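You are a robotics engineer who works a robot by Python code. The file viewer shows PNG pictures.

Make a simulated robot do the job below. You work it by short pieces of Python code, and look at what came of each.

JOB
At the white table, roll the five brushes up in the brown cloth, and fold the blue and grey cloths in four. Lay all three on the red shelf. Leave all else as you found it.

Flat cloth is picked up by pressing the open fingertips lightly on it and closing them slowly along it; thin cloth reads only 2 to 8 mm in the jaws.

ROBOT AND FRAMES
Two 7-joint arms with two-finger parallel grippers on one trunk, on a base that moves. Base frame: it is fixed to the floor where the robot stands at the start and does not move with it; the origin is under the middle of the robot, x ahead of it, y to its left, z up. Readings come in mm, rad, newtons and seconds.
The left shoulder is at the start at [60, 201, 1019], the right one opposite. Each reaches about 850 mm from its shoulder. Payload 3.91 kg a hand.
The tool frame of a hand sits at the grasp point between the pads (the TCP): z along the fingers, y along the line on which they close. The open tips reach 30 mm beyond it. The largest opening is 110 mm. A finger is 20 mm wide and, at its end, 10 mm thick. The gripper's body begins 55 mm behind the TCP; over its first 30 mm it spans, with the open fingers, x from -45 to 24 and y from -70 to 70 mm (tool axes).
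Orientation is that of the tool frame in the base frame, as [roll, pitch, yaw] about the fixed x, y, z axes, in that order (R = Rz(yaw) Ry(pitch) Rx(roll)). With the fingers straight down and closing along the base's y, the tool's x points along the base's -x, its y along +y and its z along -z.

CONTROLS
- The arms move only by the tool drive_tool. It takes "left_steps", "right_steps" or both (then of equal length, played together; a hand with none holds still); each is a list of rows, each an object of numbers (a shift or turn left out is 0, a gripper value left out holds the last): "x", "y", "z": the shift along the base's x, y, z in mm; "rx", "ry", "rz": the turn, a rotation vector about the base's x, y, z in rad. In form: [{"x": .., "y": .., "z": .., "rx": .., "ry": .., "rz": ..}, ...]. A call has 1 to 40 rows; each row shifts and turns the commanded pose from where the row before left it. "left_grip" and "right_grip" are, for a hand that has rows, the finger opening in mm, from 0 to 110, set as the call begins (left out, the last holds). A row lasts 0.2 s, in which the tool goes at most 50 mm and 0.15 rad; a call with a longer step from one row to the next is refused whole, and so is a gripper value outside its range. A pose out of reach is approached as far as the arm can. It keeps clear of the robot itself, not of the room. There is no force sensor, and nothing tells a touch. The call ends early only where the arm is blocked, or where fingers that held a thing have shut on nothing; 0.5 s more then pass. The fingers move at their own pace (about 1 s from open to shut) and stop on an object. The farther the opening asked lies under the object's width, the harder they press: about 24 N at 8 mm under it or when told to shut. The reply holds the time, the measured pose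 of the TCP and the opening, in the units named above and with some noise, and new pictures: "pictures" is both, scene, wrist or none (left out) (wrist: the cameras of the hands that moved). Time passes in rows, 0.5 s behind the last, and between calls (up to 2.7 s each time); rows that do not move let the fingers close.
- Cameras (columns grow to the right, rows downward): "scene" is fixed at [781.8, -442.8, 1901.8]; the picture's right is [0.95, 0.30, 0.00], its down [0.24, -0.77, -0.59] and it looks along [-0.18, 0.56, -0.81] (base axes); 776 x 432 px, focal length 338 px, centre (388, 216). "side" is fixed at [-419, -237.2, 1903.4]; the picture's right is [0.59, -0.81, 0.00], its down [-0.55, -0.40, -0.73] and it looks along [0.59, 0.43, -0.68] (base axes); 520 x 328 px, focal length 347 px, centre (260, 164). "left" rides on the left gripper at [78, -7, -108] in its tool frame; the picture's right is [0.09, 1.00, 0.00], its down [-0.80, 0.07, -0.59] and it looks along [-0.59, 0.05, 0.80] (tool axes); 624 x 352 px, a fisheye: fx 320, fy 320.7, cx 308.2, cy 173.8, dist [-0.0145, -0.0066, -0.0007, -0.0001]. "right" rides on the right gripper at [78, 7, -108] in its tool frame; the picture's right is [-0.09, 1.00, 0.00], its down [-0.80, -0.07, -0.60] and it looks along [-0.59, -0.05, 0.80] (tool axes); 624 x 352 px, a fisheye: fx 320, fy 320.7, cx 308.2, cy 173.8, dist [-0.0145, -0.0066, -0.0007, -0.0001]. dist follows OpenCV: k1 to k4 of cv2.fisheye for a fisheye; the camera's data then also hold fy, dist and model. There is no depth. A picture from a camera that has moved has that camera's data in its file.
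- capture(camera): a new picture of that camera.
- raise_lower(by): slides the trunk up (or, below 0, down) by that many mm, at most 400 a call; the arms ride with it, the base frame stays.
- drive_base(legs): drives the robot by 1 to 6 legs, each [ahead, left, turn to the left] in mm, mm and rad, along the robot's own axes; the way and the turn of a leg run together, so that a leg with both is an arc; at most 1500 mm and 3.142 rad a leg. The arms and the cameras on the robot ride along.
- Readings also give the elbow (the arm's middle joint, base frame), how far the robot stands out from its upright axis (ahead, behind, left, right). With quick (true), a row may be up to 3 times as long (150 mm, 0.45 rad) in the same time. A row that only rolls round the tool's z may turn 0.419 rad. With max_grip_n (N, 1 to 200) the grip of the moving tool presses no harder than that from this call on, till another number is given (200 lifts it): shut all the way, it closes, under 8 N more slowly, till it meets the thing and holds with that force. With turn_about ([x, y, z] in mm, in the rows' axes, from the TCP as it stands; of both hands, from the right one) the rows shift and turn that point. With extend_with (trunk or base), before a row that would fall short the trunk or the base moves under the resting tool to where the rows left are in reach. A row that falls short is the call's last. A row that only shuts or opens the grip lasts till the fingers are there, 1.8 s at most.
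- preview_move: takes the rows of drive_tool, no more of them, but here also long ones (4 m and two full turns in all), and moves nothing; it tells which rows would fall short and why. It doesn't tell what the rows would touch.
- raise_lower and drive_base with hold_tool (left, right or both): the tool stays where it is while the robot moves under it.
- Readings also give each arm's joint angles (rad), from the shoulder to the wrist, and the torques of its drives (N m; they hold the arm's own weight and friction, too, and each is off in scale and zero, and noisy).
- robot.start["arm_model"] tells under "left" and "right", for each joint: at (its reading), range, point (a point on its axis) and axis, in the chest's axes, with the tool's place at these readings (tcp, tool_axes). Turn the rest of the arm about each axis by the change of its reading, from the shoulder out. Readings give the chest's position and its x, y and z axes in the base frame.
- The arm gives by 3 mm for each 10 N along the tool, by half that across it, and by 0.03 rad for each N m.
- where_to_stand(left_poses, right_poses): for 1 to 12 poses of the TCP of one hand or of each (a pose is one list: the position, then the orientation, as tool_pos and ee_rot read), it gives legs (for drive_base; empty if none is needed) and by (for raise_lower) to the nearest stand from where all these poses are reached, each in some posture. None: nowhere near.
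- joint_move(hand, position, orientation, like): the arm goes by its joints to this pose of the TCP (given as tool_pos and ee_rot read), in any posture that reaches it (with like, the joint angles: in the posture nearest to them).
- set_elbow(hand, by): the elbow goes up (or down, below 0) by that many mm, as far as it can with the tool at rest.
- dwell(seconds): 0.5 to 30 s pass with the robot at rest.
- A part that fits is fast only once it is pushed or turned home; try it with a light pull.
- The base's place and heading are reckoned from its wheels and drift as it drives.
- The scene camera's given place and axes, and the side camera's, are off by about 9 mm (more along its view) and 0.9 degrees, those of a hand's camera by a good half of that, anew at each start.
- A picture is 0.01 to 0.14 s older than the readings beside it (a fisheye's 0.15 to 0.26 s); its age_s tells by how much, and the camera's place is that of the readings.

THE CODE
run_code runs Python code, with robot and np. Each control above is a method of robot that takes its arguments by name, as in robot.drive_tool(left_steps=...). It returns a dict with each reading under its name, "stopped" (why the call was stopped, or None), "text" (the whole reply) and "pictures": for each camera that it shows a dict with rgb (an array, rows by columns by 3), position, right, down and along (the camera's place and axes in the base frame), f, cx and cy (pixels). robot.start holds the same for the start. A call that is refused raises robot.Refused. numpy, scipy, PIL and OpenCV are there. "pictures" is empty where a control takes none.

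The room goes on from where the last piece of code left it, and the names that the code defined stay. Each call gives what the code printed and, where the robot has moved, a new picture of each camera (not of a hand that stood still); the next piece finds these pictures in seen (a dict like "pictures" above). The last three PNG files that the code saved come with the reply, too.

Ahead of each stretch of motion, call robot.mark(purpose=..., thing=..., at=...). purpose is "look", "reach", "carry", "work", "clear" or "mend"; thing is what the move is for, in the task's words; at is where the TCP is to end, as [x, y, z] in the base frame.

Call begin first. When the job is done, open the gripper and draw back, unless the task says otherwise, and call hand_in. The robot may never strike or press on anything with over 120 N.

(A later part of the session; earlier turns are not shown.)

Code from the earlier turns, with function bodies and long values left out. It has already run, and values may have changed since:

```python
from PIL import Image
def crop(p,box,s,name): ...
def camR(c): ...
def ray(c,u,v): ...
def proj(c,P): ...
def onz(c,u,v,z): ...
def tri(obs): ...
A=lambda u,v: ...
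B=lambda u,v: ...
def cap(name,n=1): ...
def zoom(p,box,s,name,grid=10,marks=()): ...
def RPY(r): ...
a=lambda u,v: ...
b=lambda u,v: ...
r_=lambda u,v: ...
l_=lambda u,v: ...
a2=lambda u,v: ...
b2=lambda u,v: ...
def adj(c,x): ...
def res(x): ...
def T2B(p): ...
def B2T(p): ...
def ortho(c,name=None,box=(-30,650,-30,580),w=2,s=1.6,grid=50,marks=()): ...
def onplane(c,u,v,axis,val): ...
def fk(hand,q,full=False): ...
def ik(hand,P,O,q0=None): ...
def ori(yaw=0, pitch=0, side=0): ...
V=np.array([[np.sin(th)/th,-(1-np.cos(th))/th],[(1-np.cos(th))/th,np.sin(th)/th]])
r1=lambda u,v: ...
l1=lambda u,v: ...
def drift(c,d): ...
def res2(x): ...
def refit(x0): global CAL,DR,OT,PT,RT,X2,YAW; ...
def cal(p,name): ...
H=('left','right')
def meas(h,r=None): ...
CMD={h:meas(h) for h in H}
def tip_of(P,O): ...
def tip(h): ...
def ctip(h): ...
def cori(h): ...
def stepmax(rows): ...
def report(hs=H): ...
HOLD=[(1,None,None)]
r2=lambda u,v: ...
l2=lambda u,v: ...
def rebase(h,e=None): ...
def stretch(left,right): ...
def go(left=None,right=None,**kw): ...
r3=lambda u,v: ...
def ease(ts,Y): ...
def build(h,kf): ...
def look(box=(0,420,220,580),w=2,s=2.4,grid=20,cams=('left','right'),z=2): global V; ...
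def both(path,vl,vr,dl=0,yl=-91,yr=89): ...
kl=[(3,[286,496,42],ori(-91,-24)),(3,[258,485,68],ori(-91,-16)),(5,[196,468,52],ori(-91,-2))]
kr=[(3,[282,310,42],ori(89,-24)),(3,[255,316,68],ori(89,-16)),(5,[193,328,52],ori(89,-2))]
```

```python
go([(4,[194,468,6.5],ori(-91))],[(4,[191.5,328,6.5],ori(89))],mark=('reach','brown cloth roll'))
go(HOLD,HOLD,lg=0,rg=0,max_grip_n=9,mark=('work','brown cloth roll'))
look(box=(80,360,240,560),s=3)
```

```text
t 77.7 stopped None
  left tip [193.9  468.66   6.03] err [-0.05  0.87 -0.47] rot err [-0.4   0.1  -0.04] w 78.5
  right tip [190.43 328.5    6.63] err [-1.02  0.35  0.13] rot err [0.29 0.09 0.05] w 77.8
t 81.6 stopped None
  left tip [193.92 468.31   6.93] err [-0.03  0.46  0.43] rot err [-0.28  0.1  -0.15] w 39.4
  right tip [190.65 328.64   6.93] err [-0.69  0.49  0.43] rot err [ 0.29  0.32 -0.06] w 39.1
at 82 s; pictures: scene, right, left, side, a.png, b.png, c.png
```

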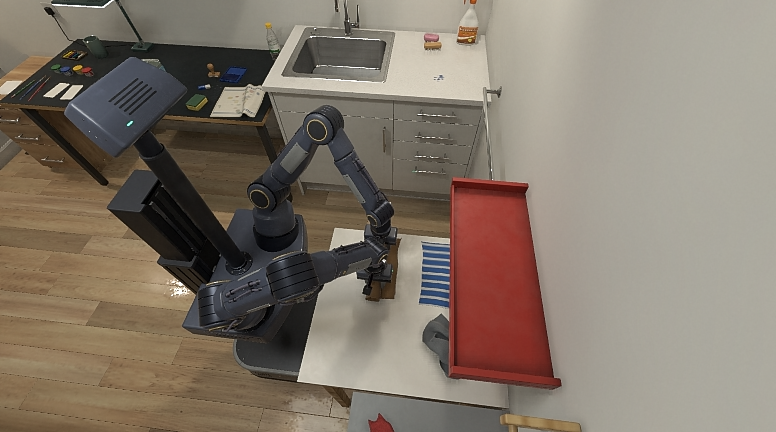

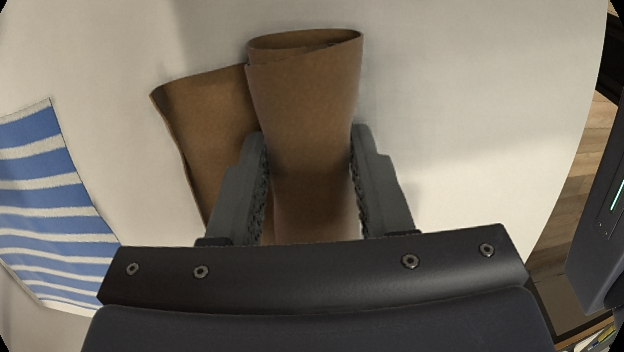

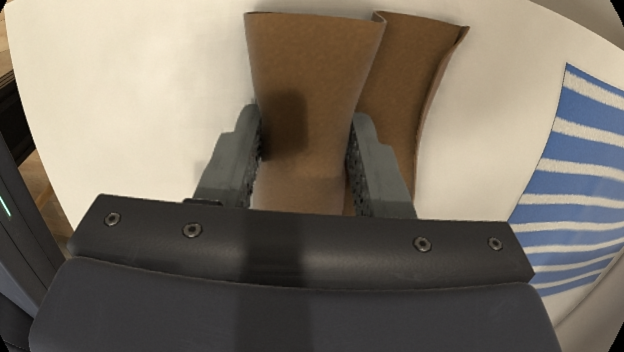

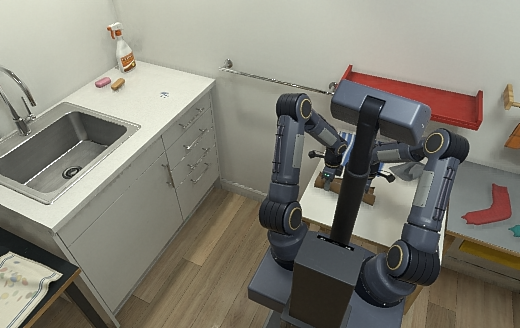

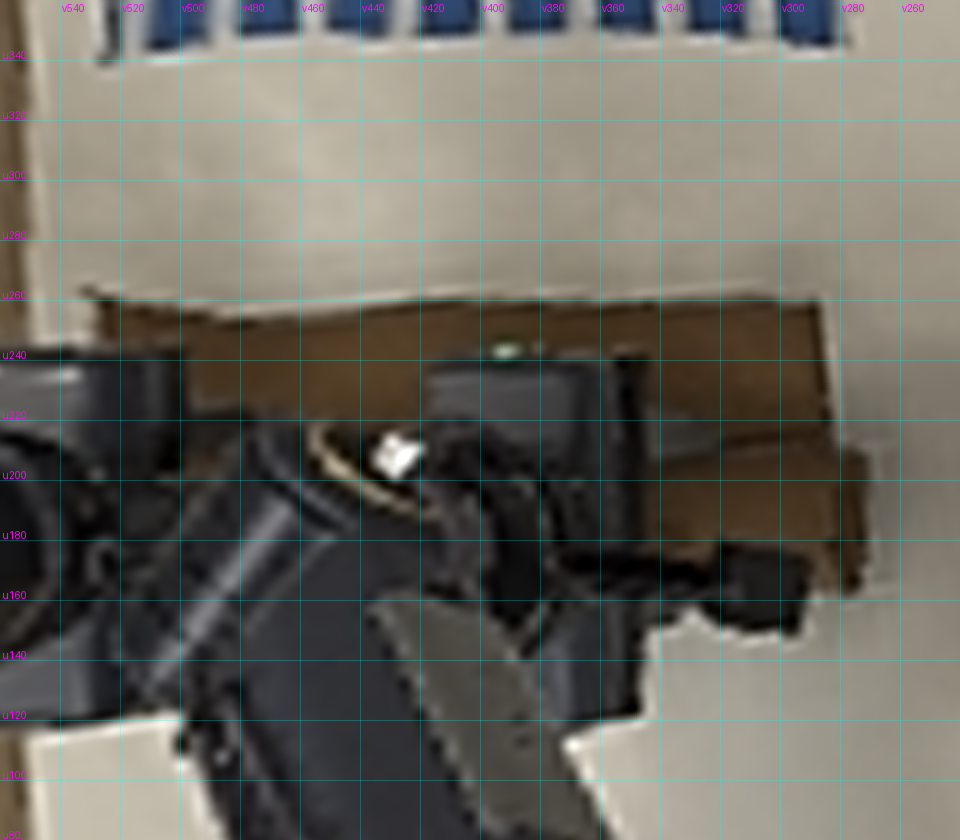

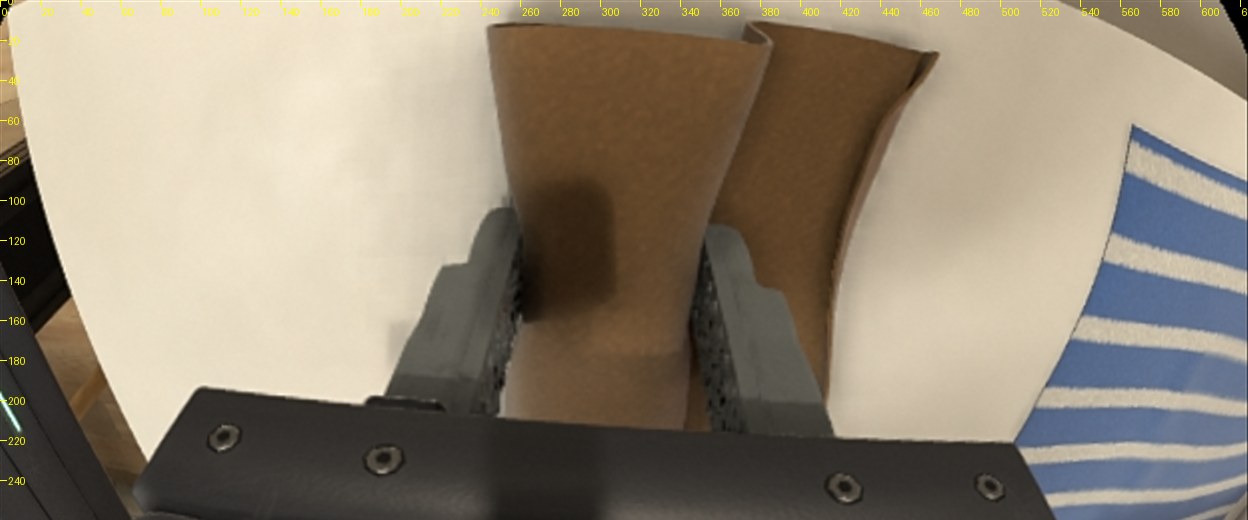

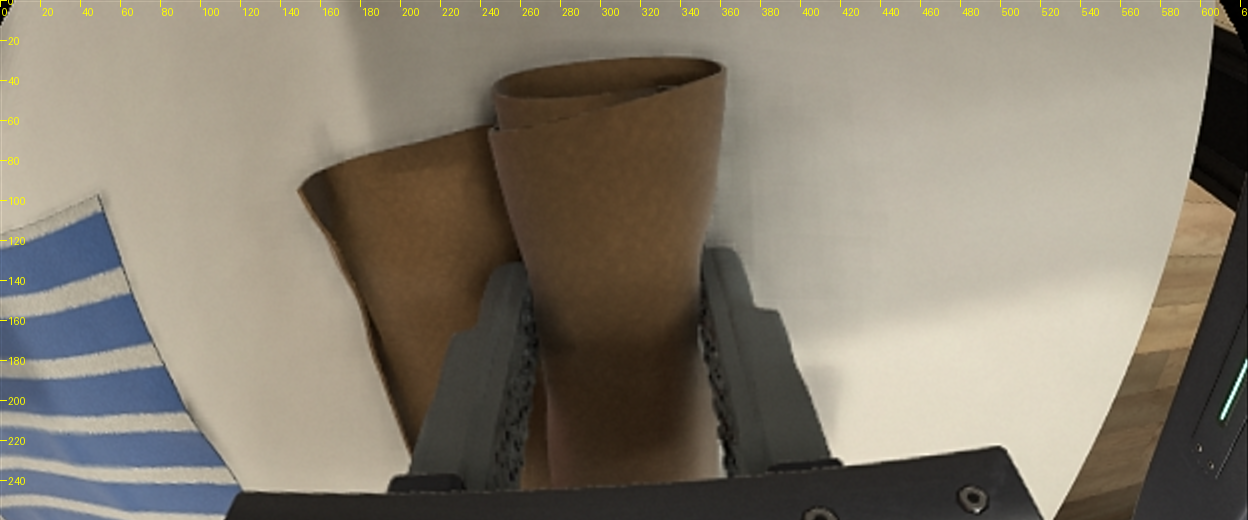

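```python
kl,kr=both([(3,182,35,0),(6,75,70,0)],468,328,2.5)
go(kl,kr,preview=True)
go(kl,kr,mark=('work','brown cloth roll'))
look(box=(0,280,240,560),s=3)
zoom(V['scene'],(300,220,420,330),8,'a.png',20)
```

```text
{'left': (np.float64(26.1), np.float64(0.0)), 'right': (np.float64(26.1), np.float64(0.0))} 9
every row is in reach
t 83.3 stopped stopped in row 5 (left hand): the held thing left the tool; the commanded pose is now the measured one
  left tip [156.74 468.31  48.93] err [ 79.35   0.4  -21.07] rot err [-0.17  0.21 -0.04] w 21.4
  right tip [154.15 328.38  49.13] err [ 79.16   0.23 -20.87] rot err [ 0.29  0.02 -0.18] w 21.1
t: 83.3
left_tool_pos: [537.2, 131.1, 876.2]
left_ee_rot: [-3.138, 0.003, 1.749]
left_gripper_width: 21.4
left_joint angles: [-0.202, 0.546, 0.037, 1.965, -0.515, 0.785, -0.951]
left_joint torques: [-4.88, -9.89, 1.9, -3.83, -0.15, -0.08, 0.14]
left_elbow: [336.0, 226.0, 1303.0]
right_tool_pos: [561.9, -6.9, 876.4]
right_ee_rot: [-3.142, 0.005, -1.395]
right_gripper_width: 21.1
right_joint angles: [-0.37, 0.752, 0.218, 1.801, -0.588, 0.88, -0.571]
right_joint torques: [-3.74, -10.75, 2.47, -2.98, -0.06, 0.06, -0.11]
right_elbow: [467.0, -232.0, 1280.0]
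left joints allow a turn about the tool's z of: [2.443, -5.411]
right joints allow a turn about the tool's z of: [4.887, -2.793]
trunk travel left (down, up): [-463.0, 127.0]
robot x, y, heading: [160.8, -79.2, 0.185]
stands out: [470.0, 290.0, 340.0, 290.0]
chest position: [160.4, -78.9, 1019.0]
chest axes: [[0.9824, 0.1866, -0.0021], [-0.1866, 0.9824, -0.0004], [0.002, 0.0008, 1.0]]
stopped in row 5 (left hand): the held thing left the tool; the commanded pose is now the measured one
Traceback (most recent call last):
  File "code38", line 4, in <module>
    go(kl,kr,mark=('work','brown cloth roll'))
    ~~^^^^^^^^^^^^^^^^^^^^^^^^^^^^^^^^^^^^^^^^
  File "code18", line 15, in go
    l,r=stretch(left,right); return _go(l,r,**kw)
                                    ~~~^^^^^^^^^^
  File "code13", line 50, in go
    print(last['text']); raise RuntimeError('stopped')
                         ^^^^^^^^^^^^^^^^^^^^^^^^^^^^^
RuntimeError: stopped
at 83 s; pictures: scene, right, left, side
```

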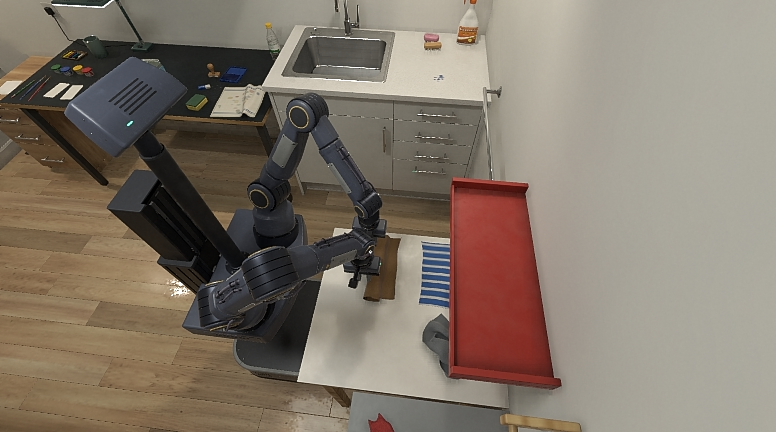

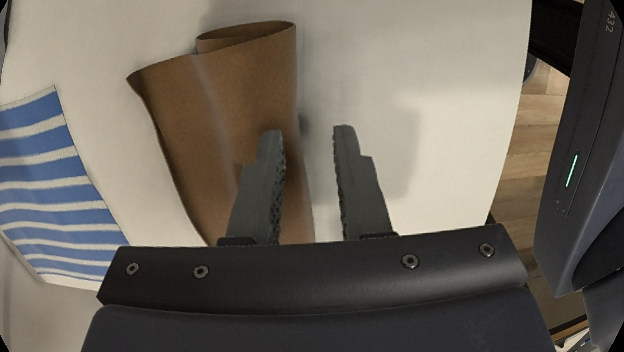

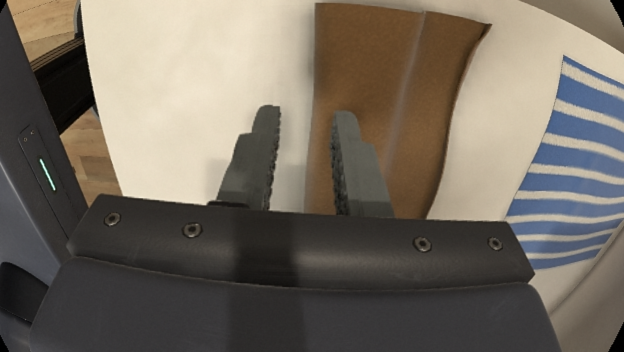

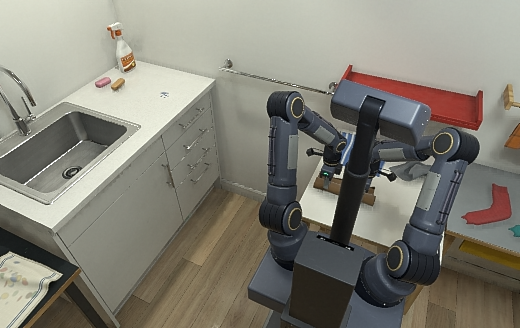

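```python
for h in H: CMD[h]=meas(h)
look(box=(100,320,240,560),s=3)
a_=ortho(V['left'],None,box=(130,300,400,560),w=14,s=3.5,grid=20); b_=ortho(V['right'],None,box=(130,300,250,410),w=14,s=3.5,grid=20)
Image.fromarray(np.hstack([np.array(a_),np.array(b_)])).save('b.png')
zoom(V['right'],(100,0,400,240),4,'c.png',20)
```

```text
at 84 s; pictures: a.png, b.png, c.png
```

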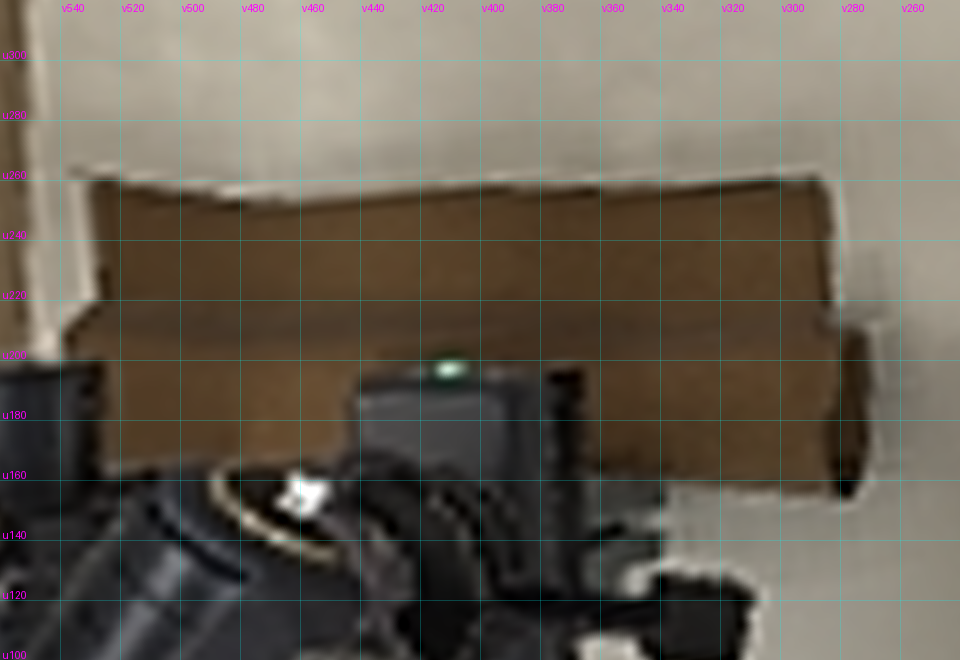

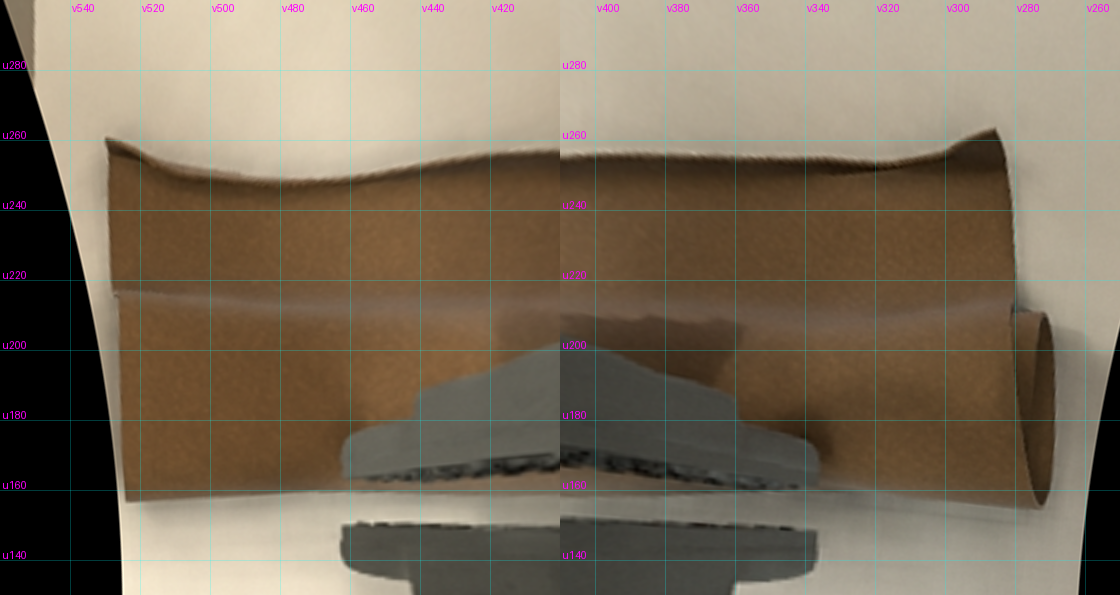

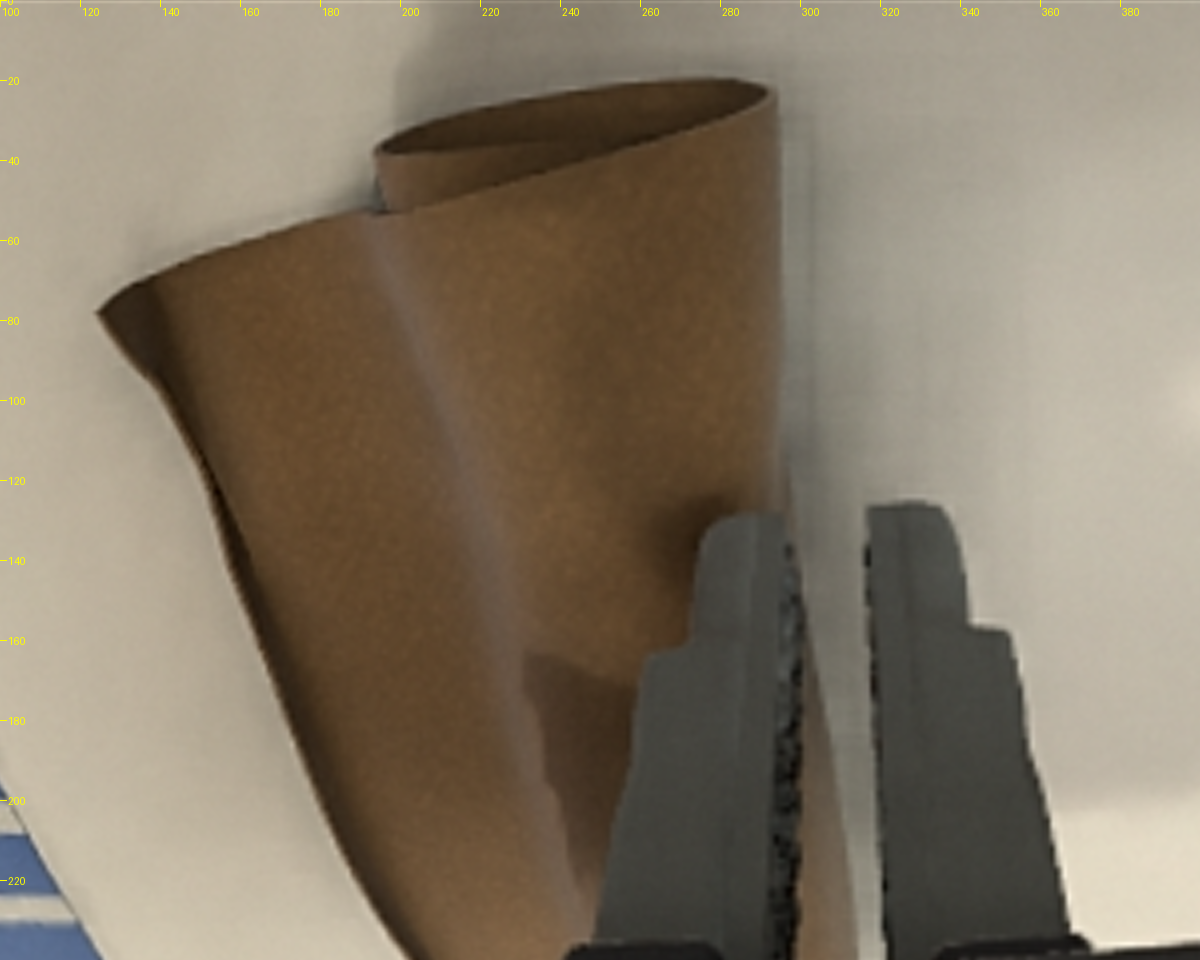

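```python
go([(4,[182,468,44],ori(-91)),(4,[184,468,3.0],ori(-91))],[(4,[180,328,44],ori(89)),(4,[183,328,2.8],ori(89))],lg=70,rg=70,max_grip_n=200,mark=('mend','brown cloth roll'))
go([(3,[194,468,3.0],None),(2,None,None)],[(3,[193,328,2.8],None),(2,None,None)],lg=0,rg=0,mark=('mend','brown cloth roll'))
look(box=(100,320,240,560),s=3)
```

```text
t 86.4 stopped None
  left tip [183.39 468.22   3.73] err [-0.56  0.31  0.73] rot err [-0.17  0.09 -0.04] w 70.2
  right tip [183.   328.27   3.83] err [-0.11  0.13  1.03] rot err [ 0.28 -0.21 -0.18] w 70.0
t 87.9 stopped None
  left tip [193.73 468.01   3.73] err [-0.32  0.01  0.73] rot err [-0.   -0.09  0.36] w 34.6
  right tip [192.17 327.71   4.03] err [-0.82 -0.29  1.23] rot err [0.   0.02 0.22] w 34.6
at 89 s; pictures: scene, right, left, side, a.png, b.png, c.png
```

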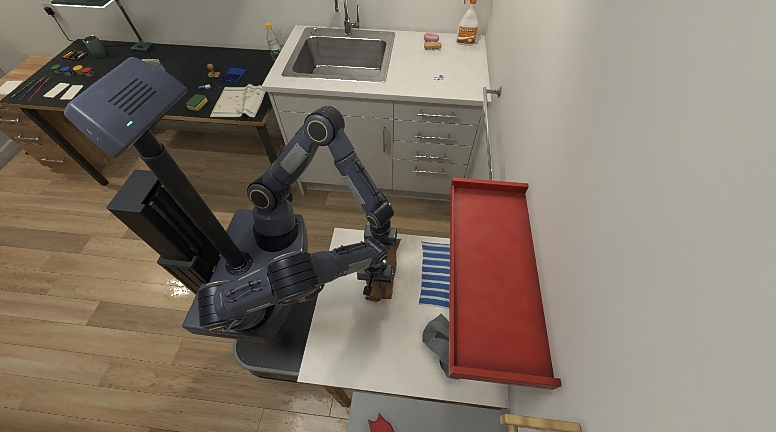

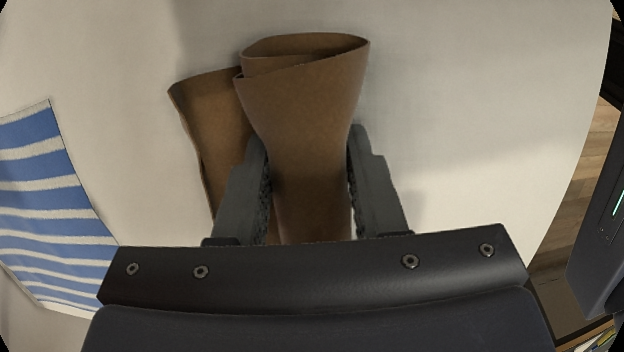

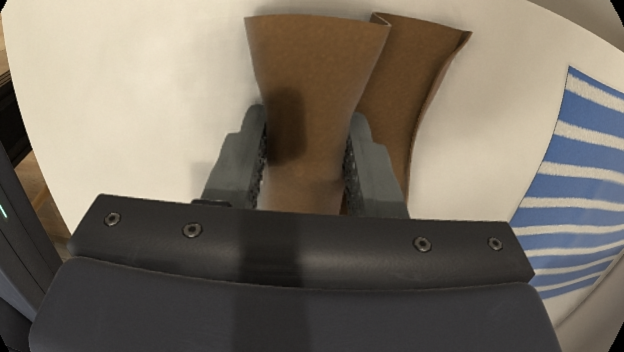

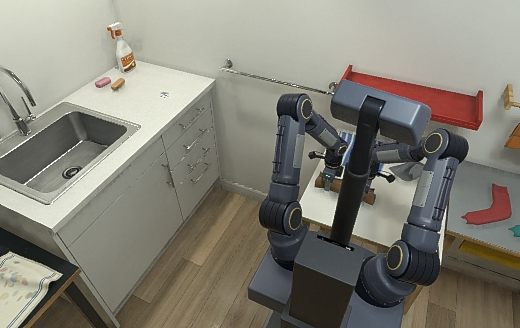

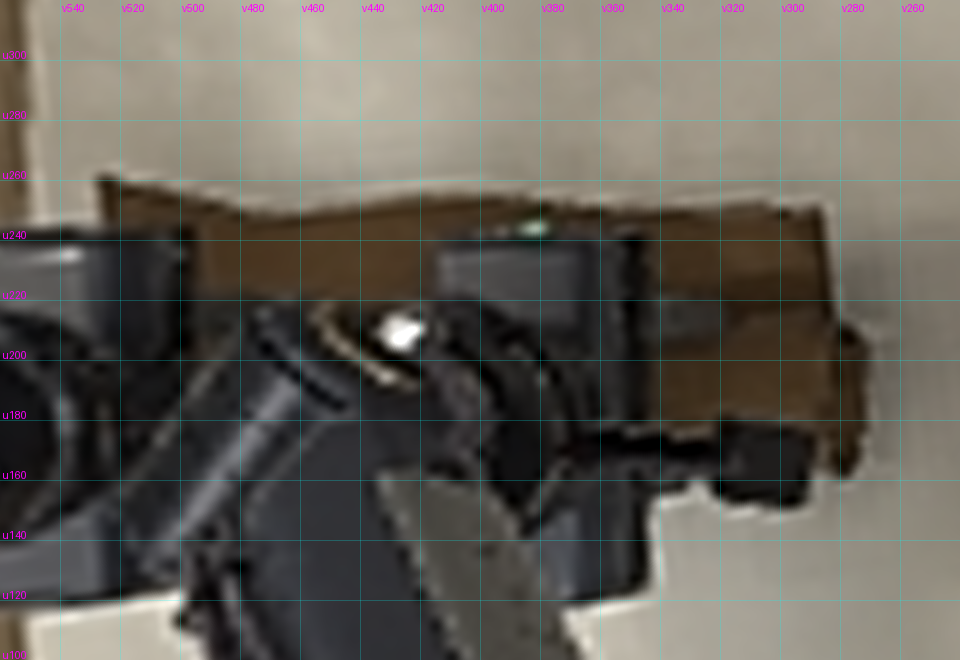

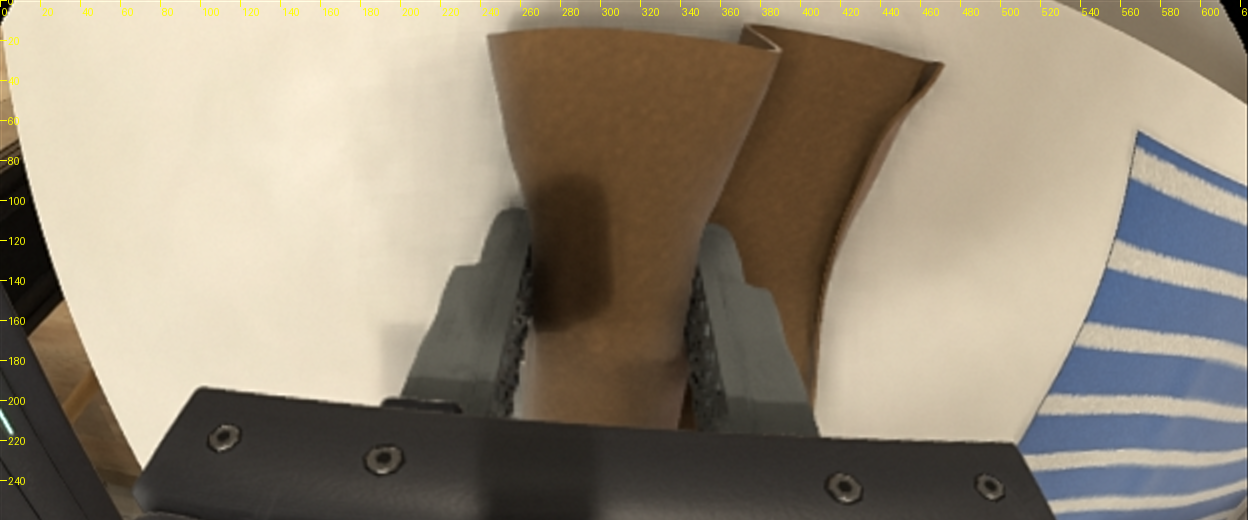

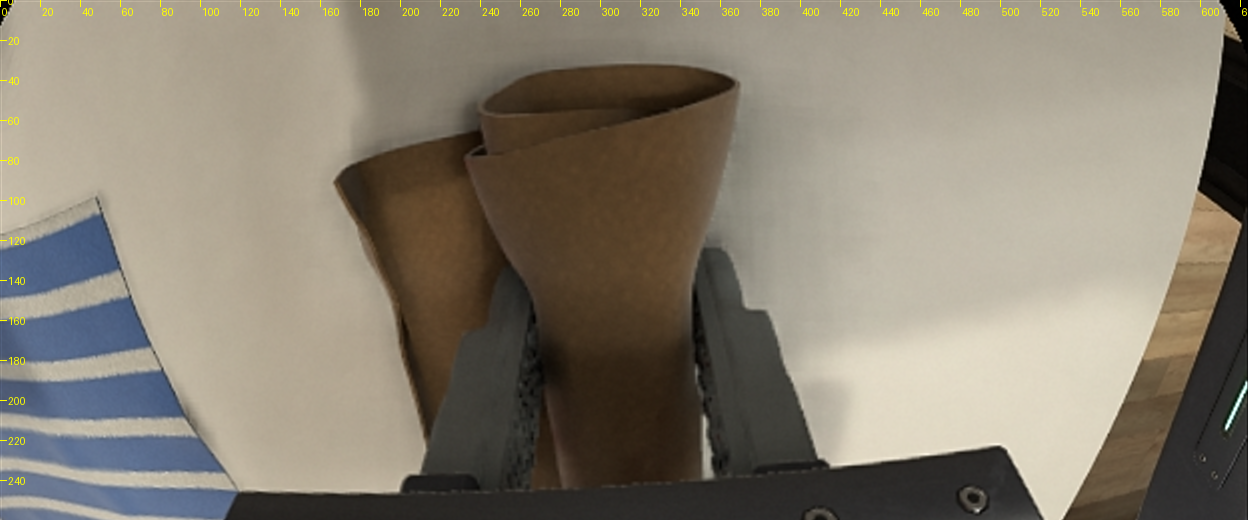

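```python
go([(7,[192,468,22],None)],[(7,[190.5,328,22],None)],mark=('work','brown cloth roll'))
look(box=(100,320,240,560),s=3)
```

```text
t 90.7 stopped None
  left tip [191.75 467.85  21.93] err [-0.3  -0.21 -0.07] rot err [ 0.11 -0.09  0.25] w 34.0
  right tip [189.86 327.55  21.83] err [-0.59 -0.45 -0.17] rot err [0.   0.09 0.22] w 34.2
at 92 s; pictures: scene, right, left, side, a.png, b.png, c.png
```

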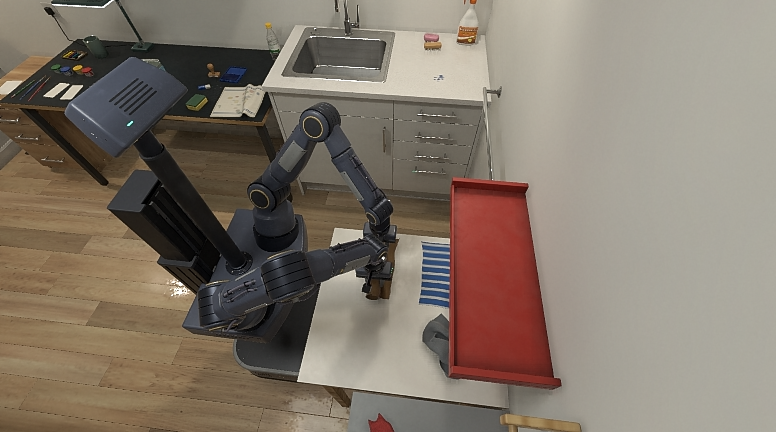

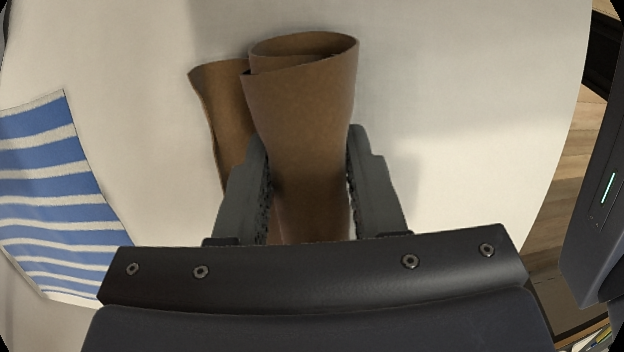

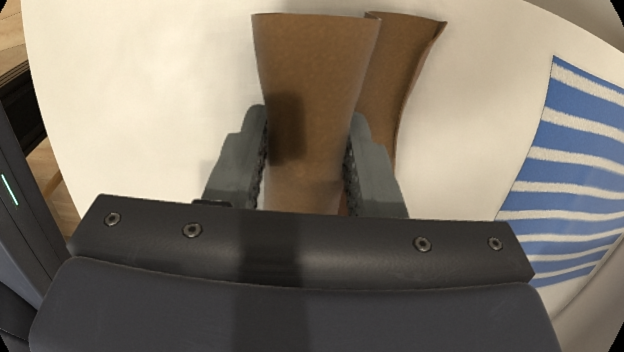

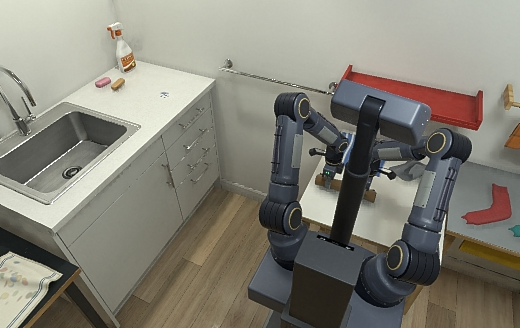

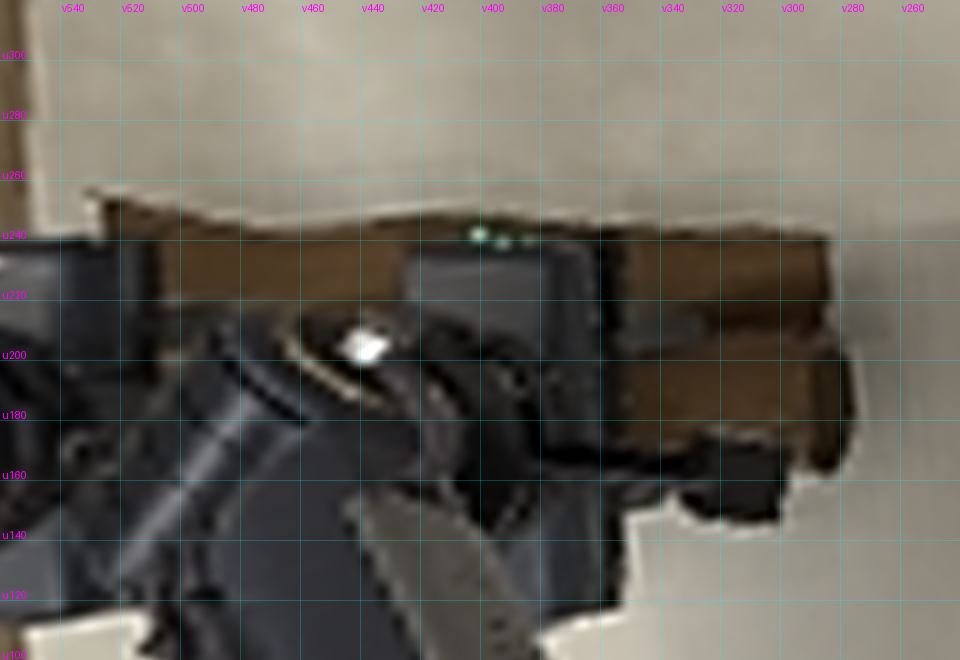

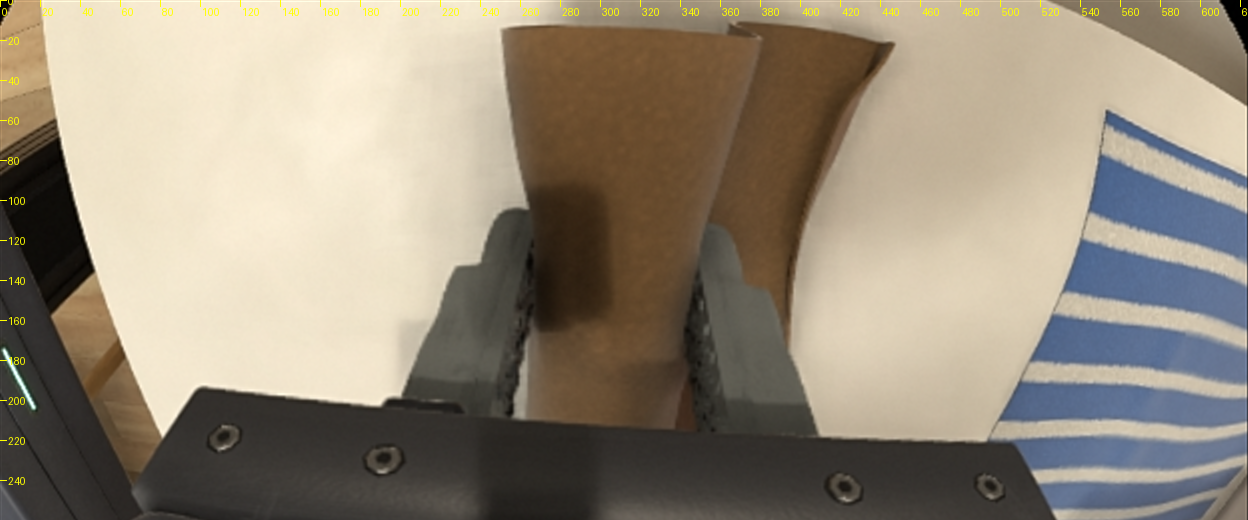

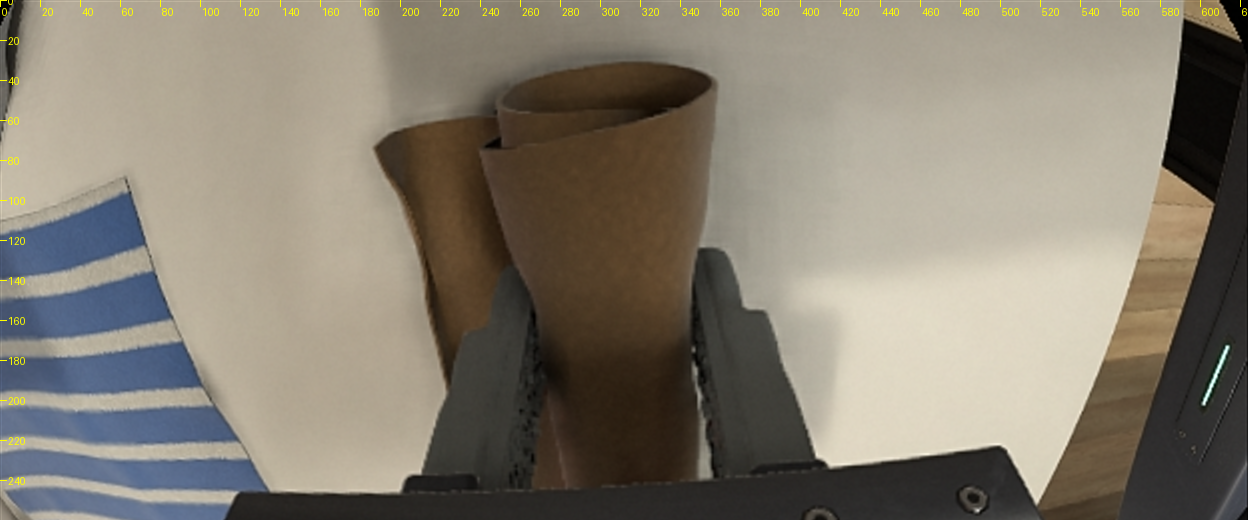

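```python
kl,kr=both([(3,176,42,-6),(7,72,62,-35)],468,328,1.5)
go(kl,kr,preview=True)
go(kl,kr,mark=('work','brown cloth roll'))
look(box=(0,220,240,560),s=3)
zoom(V['scene'],(300,220,420,330),8,'a.png',20)
```

```text
{'left': (np.float64(17.9), np.float64(0.097)), 'right': (np.float64(17.9), np.float64(0.097))} 10
every row is in reach
t 97.1 stopped None
  left tip [ 73.58 467.71  62.03] err [ 0.05 -0.22  0.05] rot err [-0.   -0.07  0.24] w 33.6
  right tip [ 71.37 327.7   62.2 ] err [-0.71 -0.27  0.25] rot err [-0.   -0.18  0.1 ] w 33.9
at 98 s; pictures: scene, right, left, side, b.png, c.png, a.png
```

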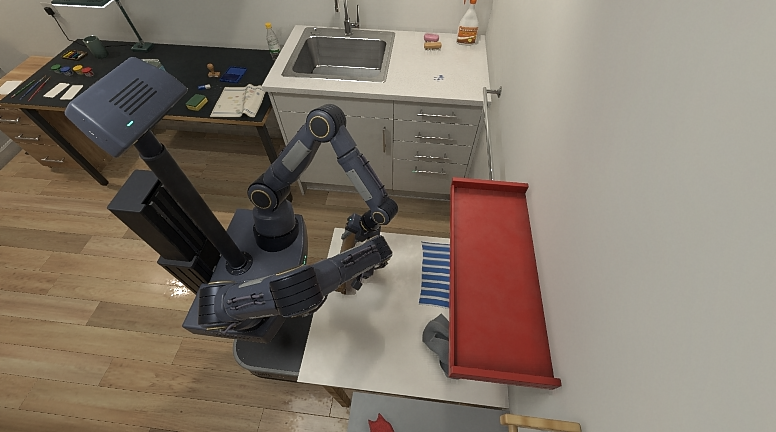

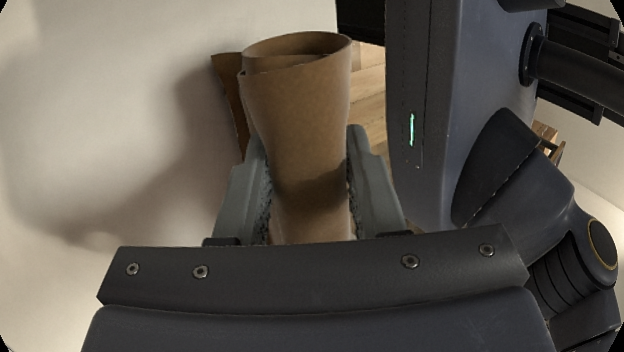

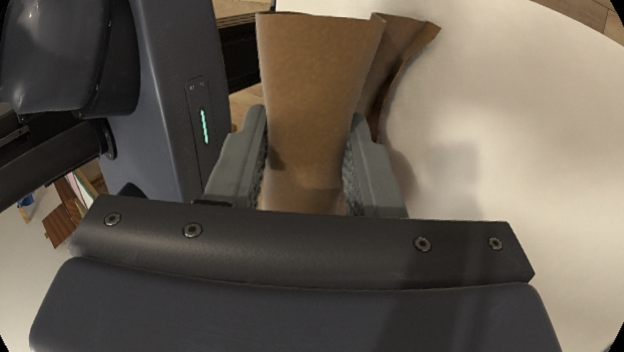

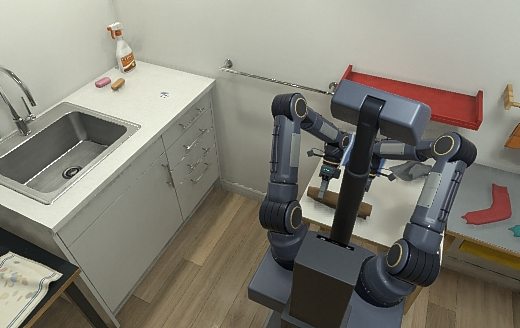

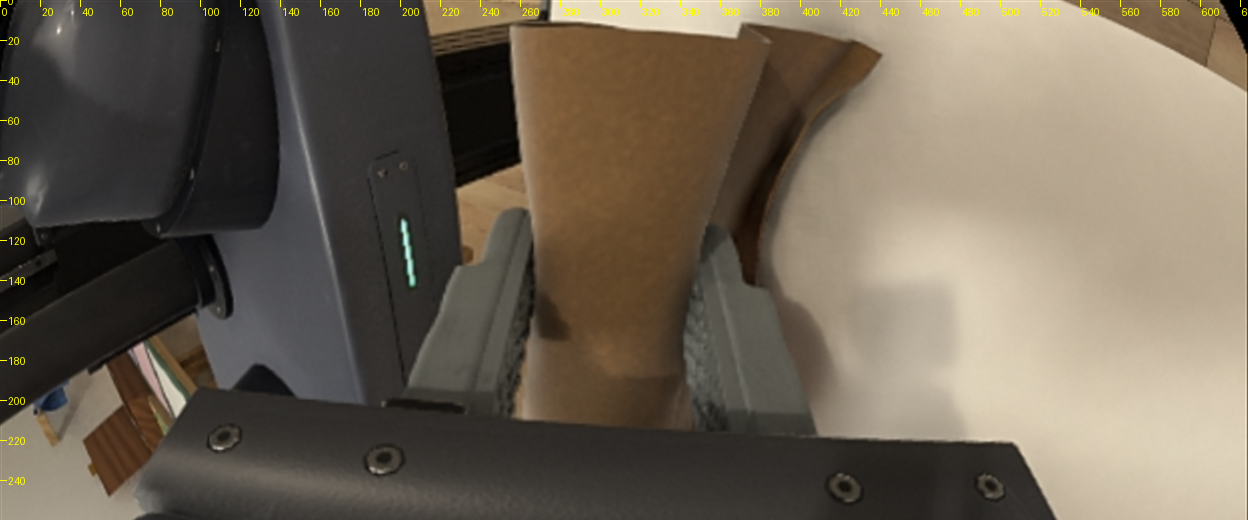

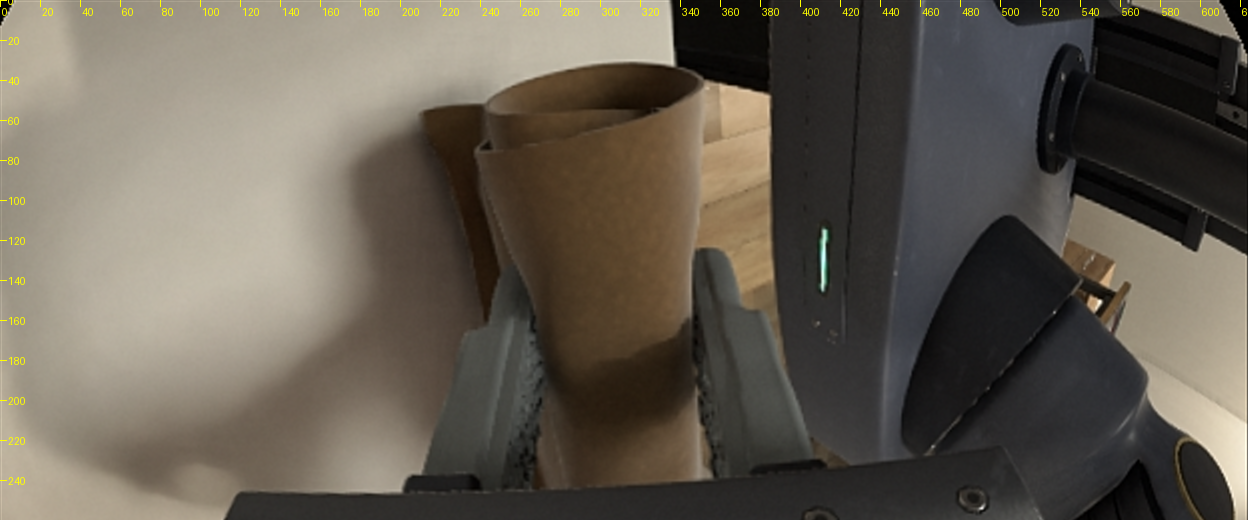

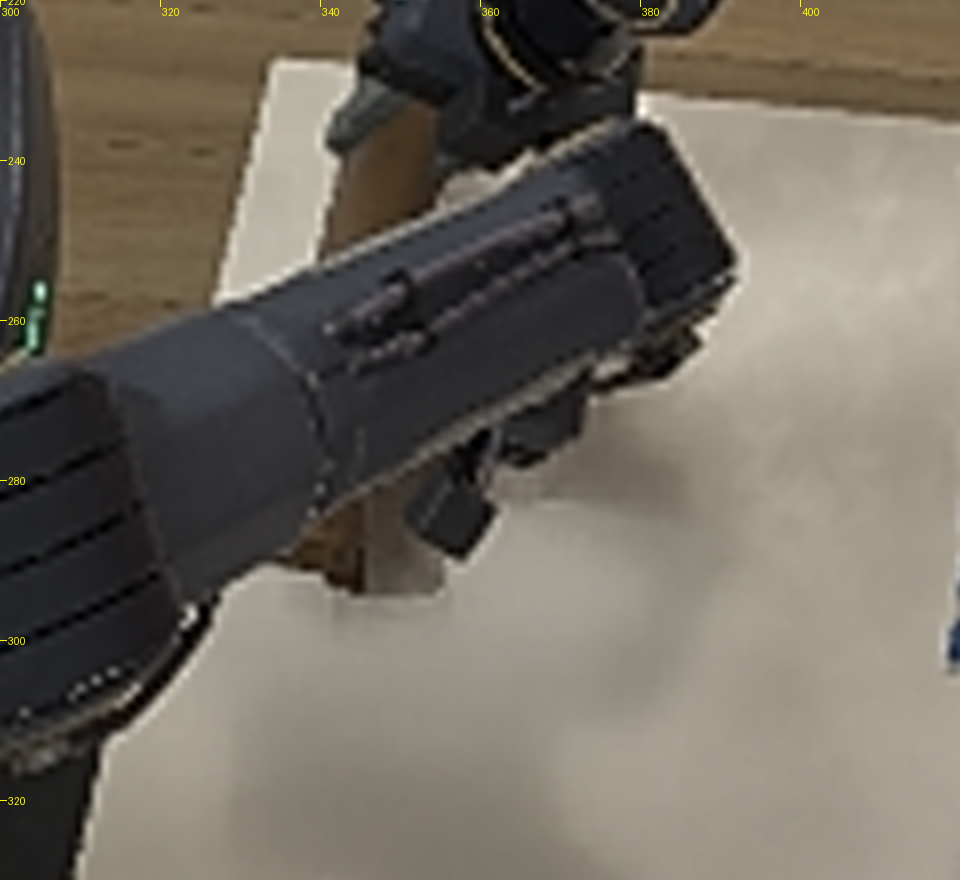

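```python
P,e=tri([(V['right'],210,57),(V['scene'],355.6,294)]); print(B2T(P),e)
for v in (283,287,291): print('R tip',onplane(V['right'],210,57,1,v),'R side',onplane(V['right'],240,52,1,v))
for v in (522,527,532): print('L tip',onplane(V['left'],441,27,1,v),'L bend',onplane(V['left'],424,21,1,v),'L root',onplane(V['left'],371,12,1,v))
Vs=cal(cap('side',3),'side'); zoom(Vs,(290,160,400,240),10,'a.png',10)
```

```text
[135.81 250.85 119.51] [11.8, 11.8]
R tip [ 95.27 283.    13.13] R side [ 81.45 283.    22.65]
R tip [ 90.08 287.    -4.64] R side [ 74.78 287.     5.9 ]
R tip [ 84.88 291.   -22.41] R side [ 68.1  291.   -10.86]
L tip [113.9  522.     6.48] L bend [102.53 522.     0.15] L root [ 77.96 522.    17.51]
L tip [123.33 527.    51.68] L bend [114.97 527.    47.03] L root [ 96.92 527.    59.78]
L tip [132.75 532.    96.89] L bend [127.42 532.    93.91] L root [115.88 532.   102.06]
at 101 s; pictures: a.png
```

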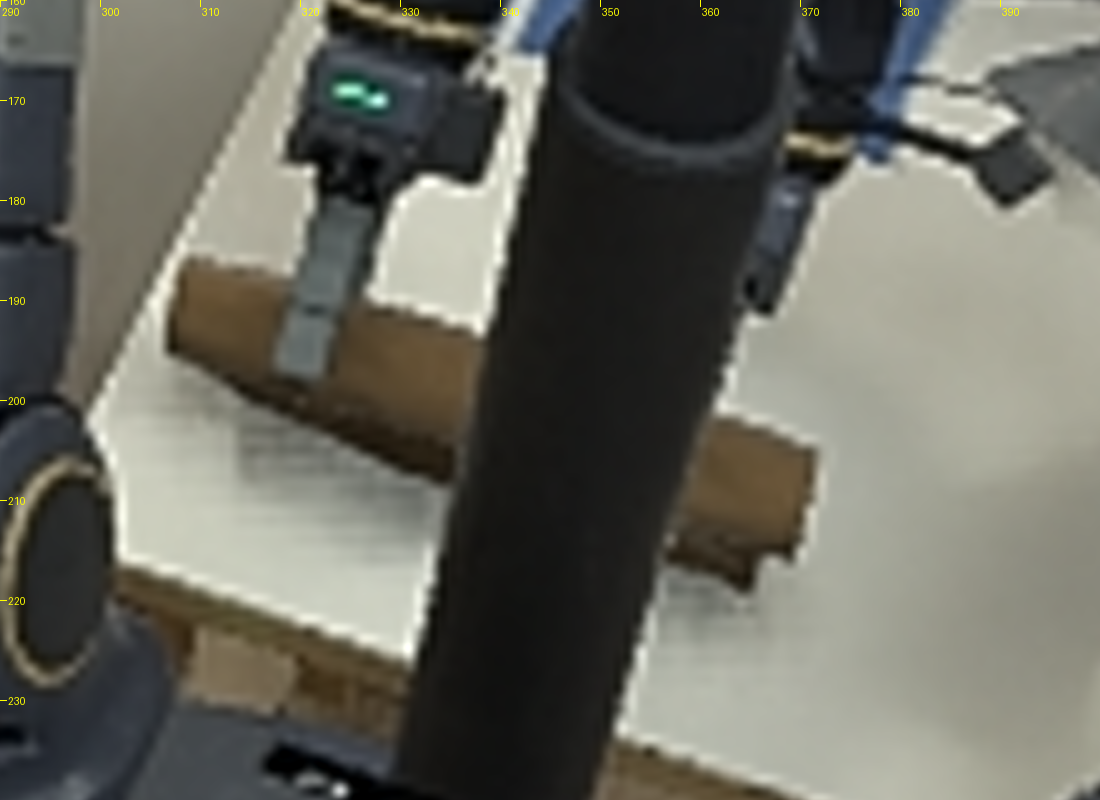

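```python
for ob in ([(V['right'],211,55),(Vs,364.8,218.8)],[(V['right'],211,55),(V['scene'],345,294)],[(V['right'],211,55),(V['scene'],345,294),(Vs,364.8,218.8)]):
    P,e=tri(ob); print(B2T(P),e)
print([onplane(Vs,331,208.3,0,u) for u in (80,90,100)])
```

```text
[ 90.06 285.54  -1.88] [0.2, 0.2]
[ 91.62 284.22   2.62] [0.3, 0.3]
[ 90.46 285.66  -2.12] [0.5, 0.6, 0.1]
[array([ 80.  , 420.92,   5.39]), array([ 90.  , 422.33,  -6.38]), array([100.  , 423.74, -18.16])]
at 101 s; pictures: none, as the robot has not moved
```

```python
kl,kr=both([(4,96,50,-34),(4,122,32,-24),(5,142,12,0)],468,328,1.5)
go(kl,kr,mark=('work','brown cloth roll'))
look(box=(0,220,240,560),s=3)
Vs=cal(cap('side',3),'side'); zoom(Vs,(290,160,400,240),10,'a.png',10)
```

```text
t 105.2 stopped None
  left tip [144.01 467.19  16.83] err [ 0.47 -0.81  4.83] rot err [-0.   -0.09  0.13] w 16.8
  right tip [142.32 328.09  16.53] err [ 0.27 -0.05  4.53] rot err [ 0.28 -0.1  -0.18] w 16.9
at 107 s; pictures: scene, right, left, side, b.png, c.png, a.png
```

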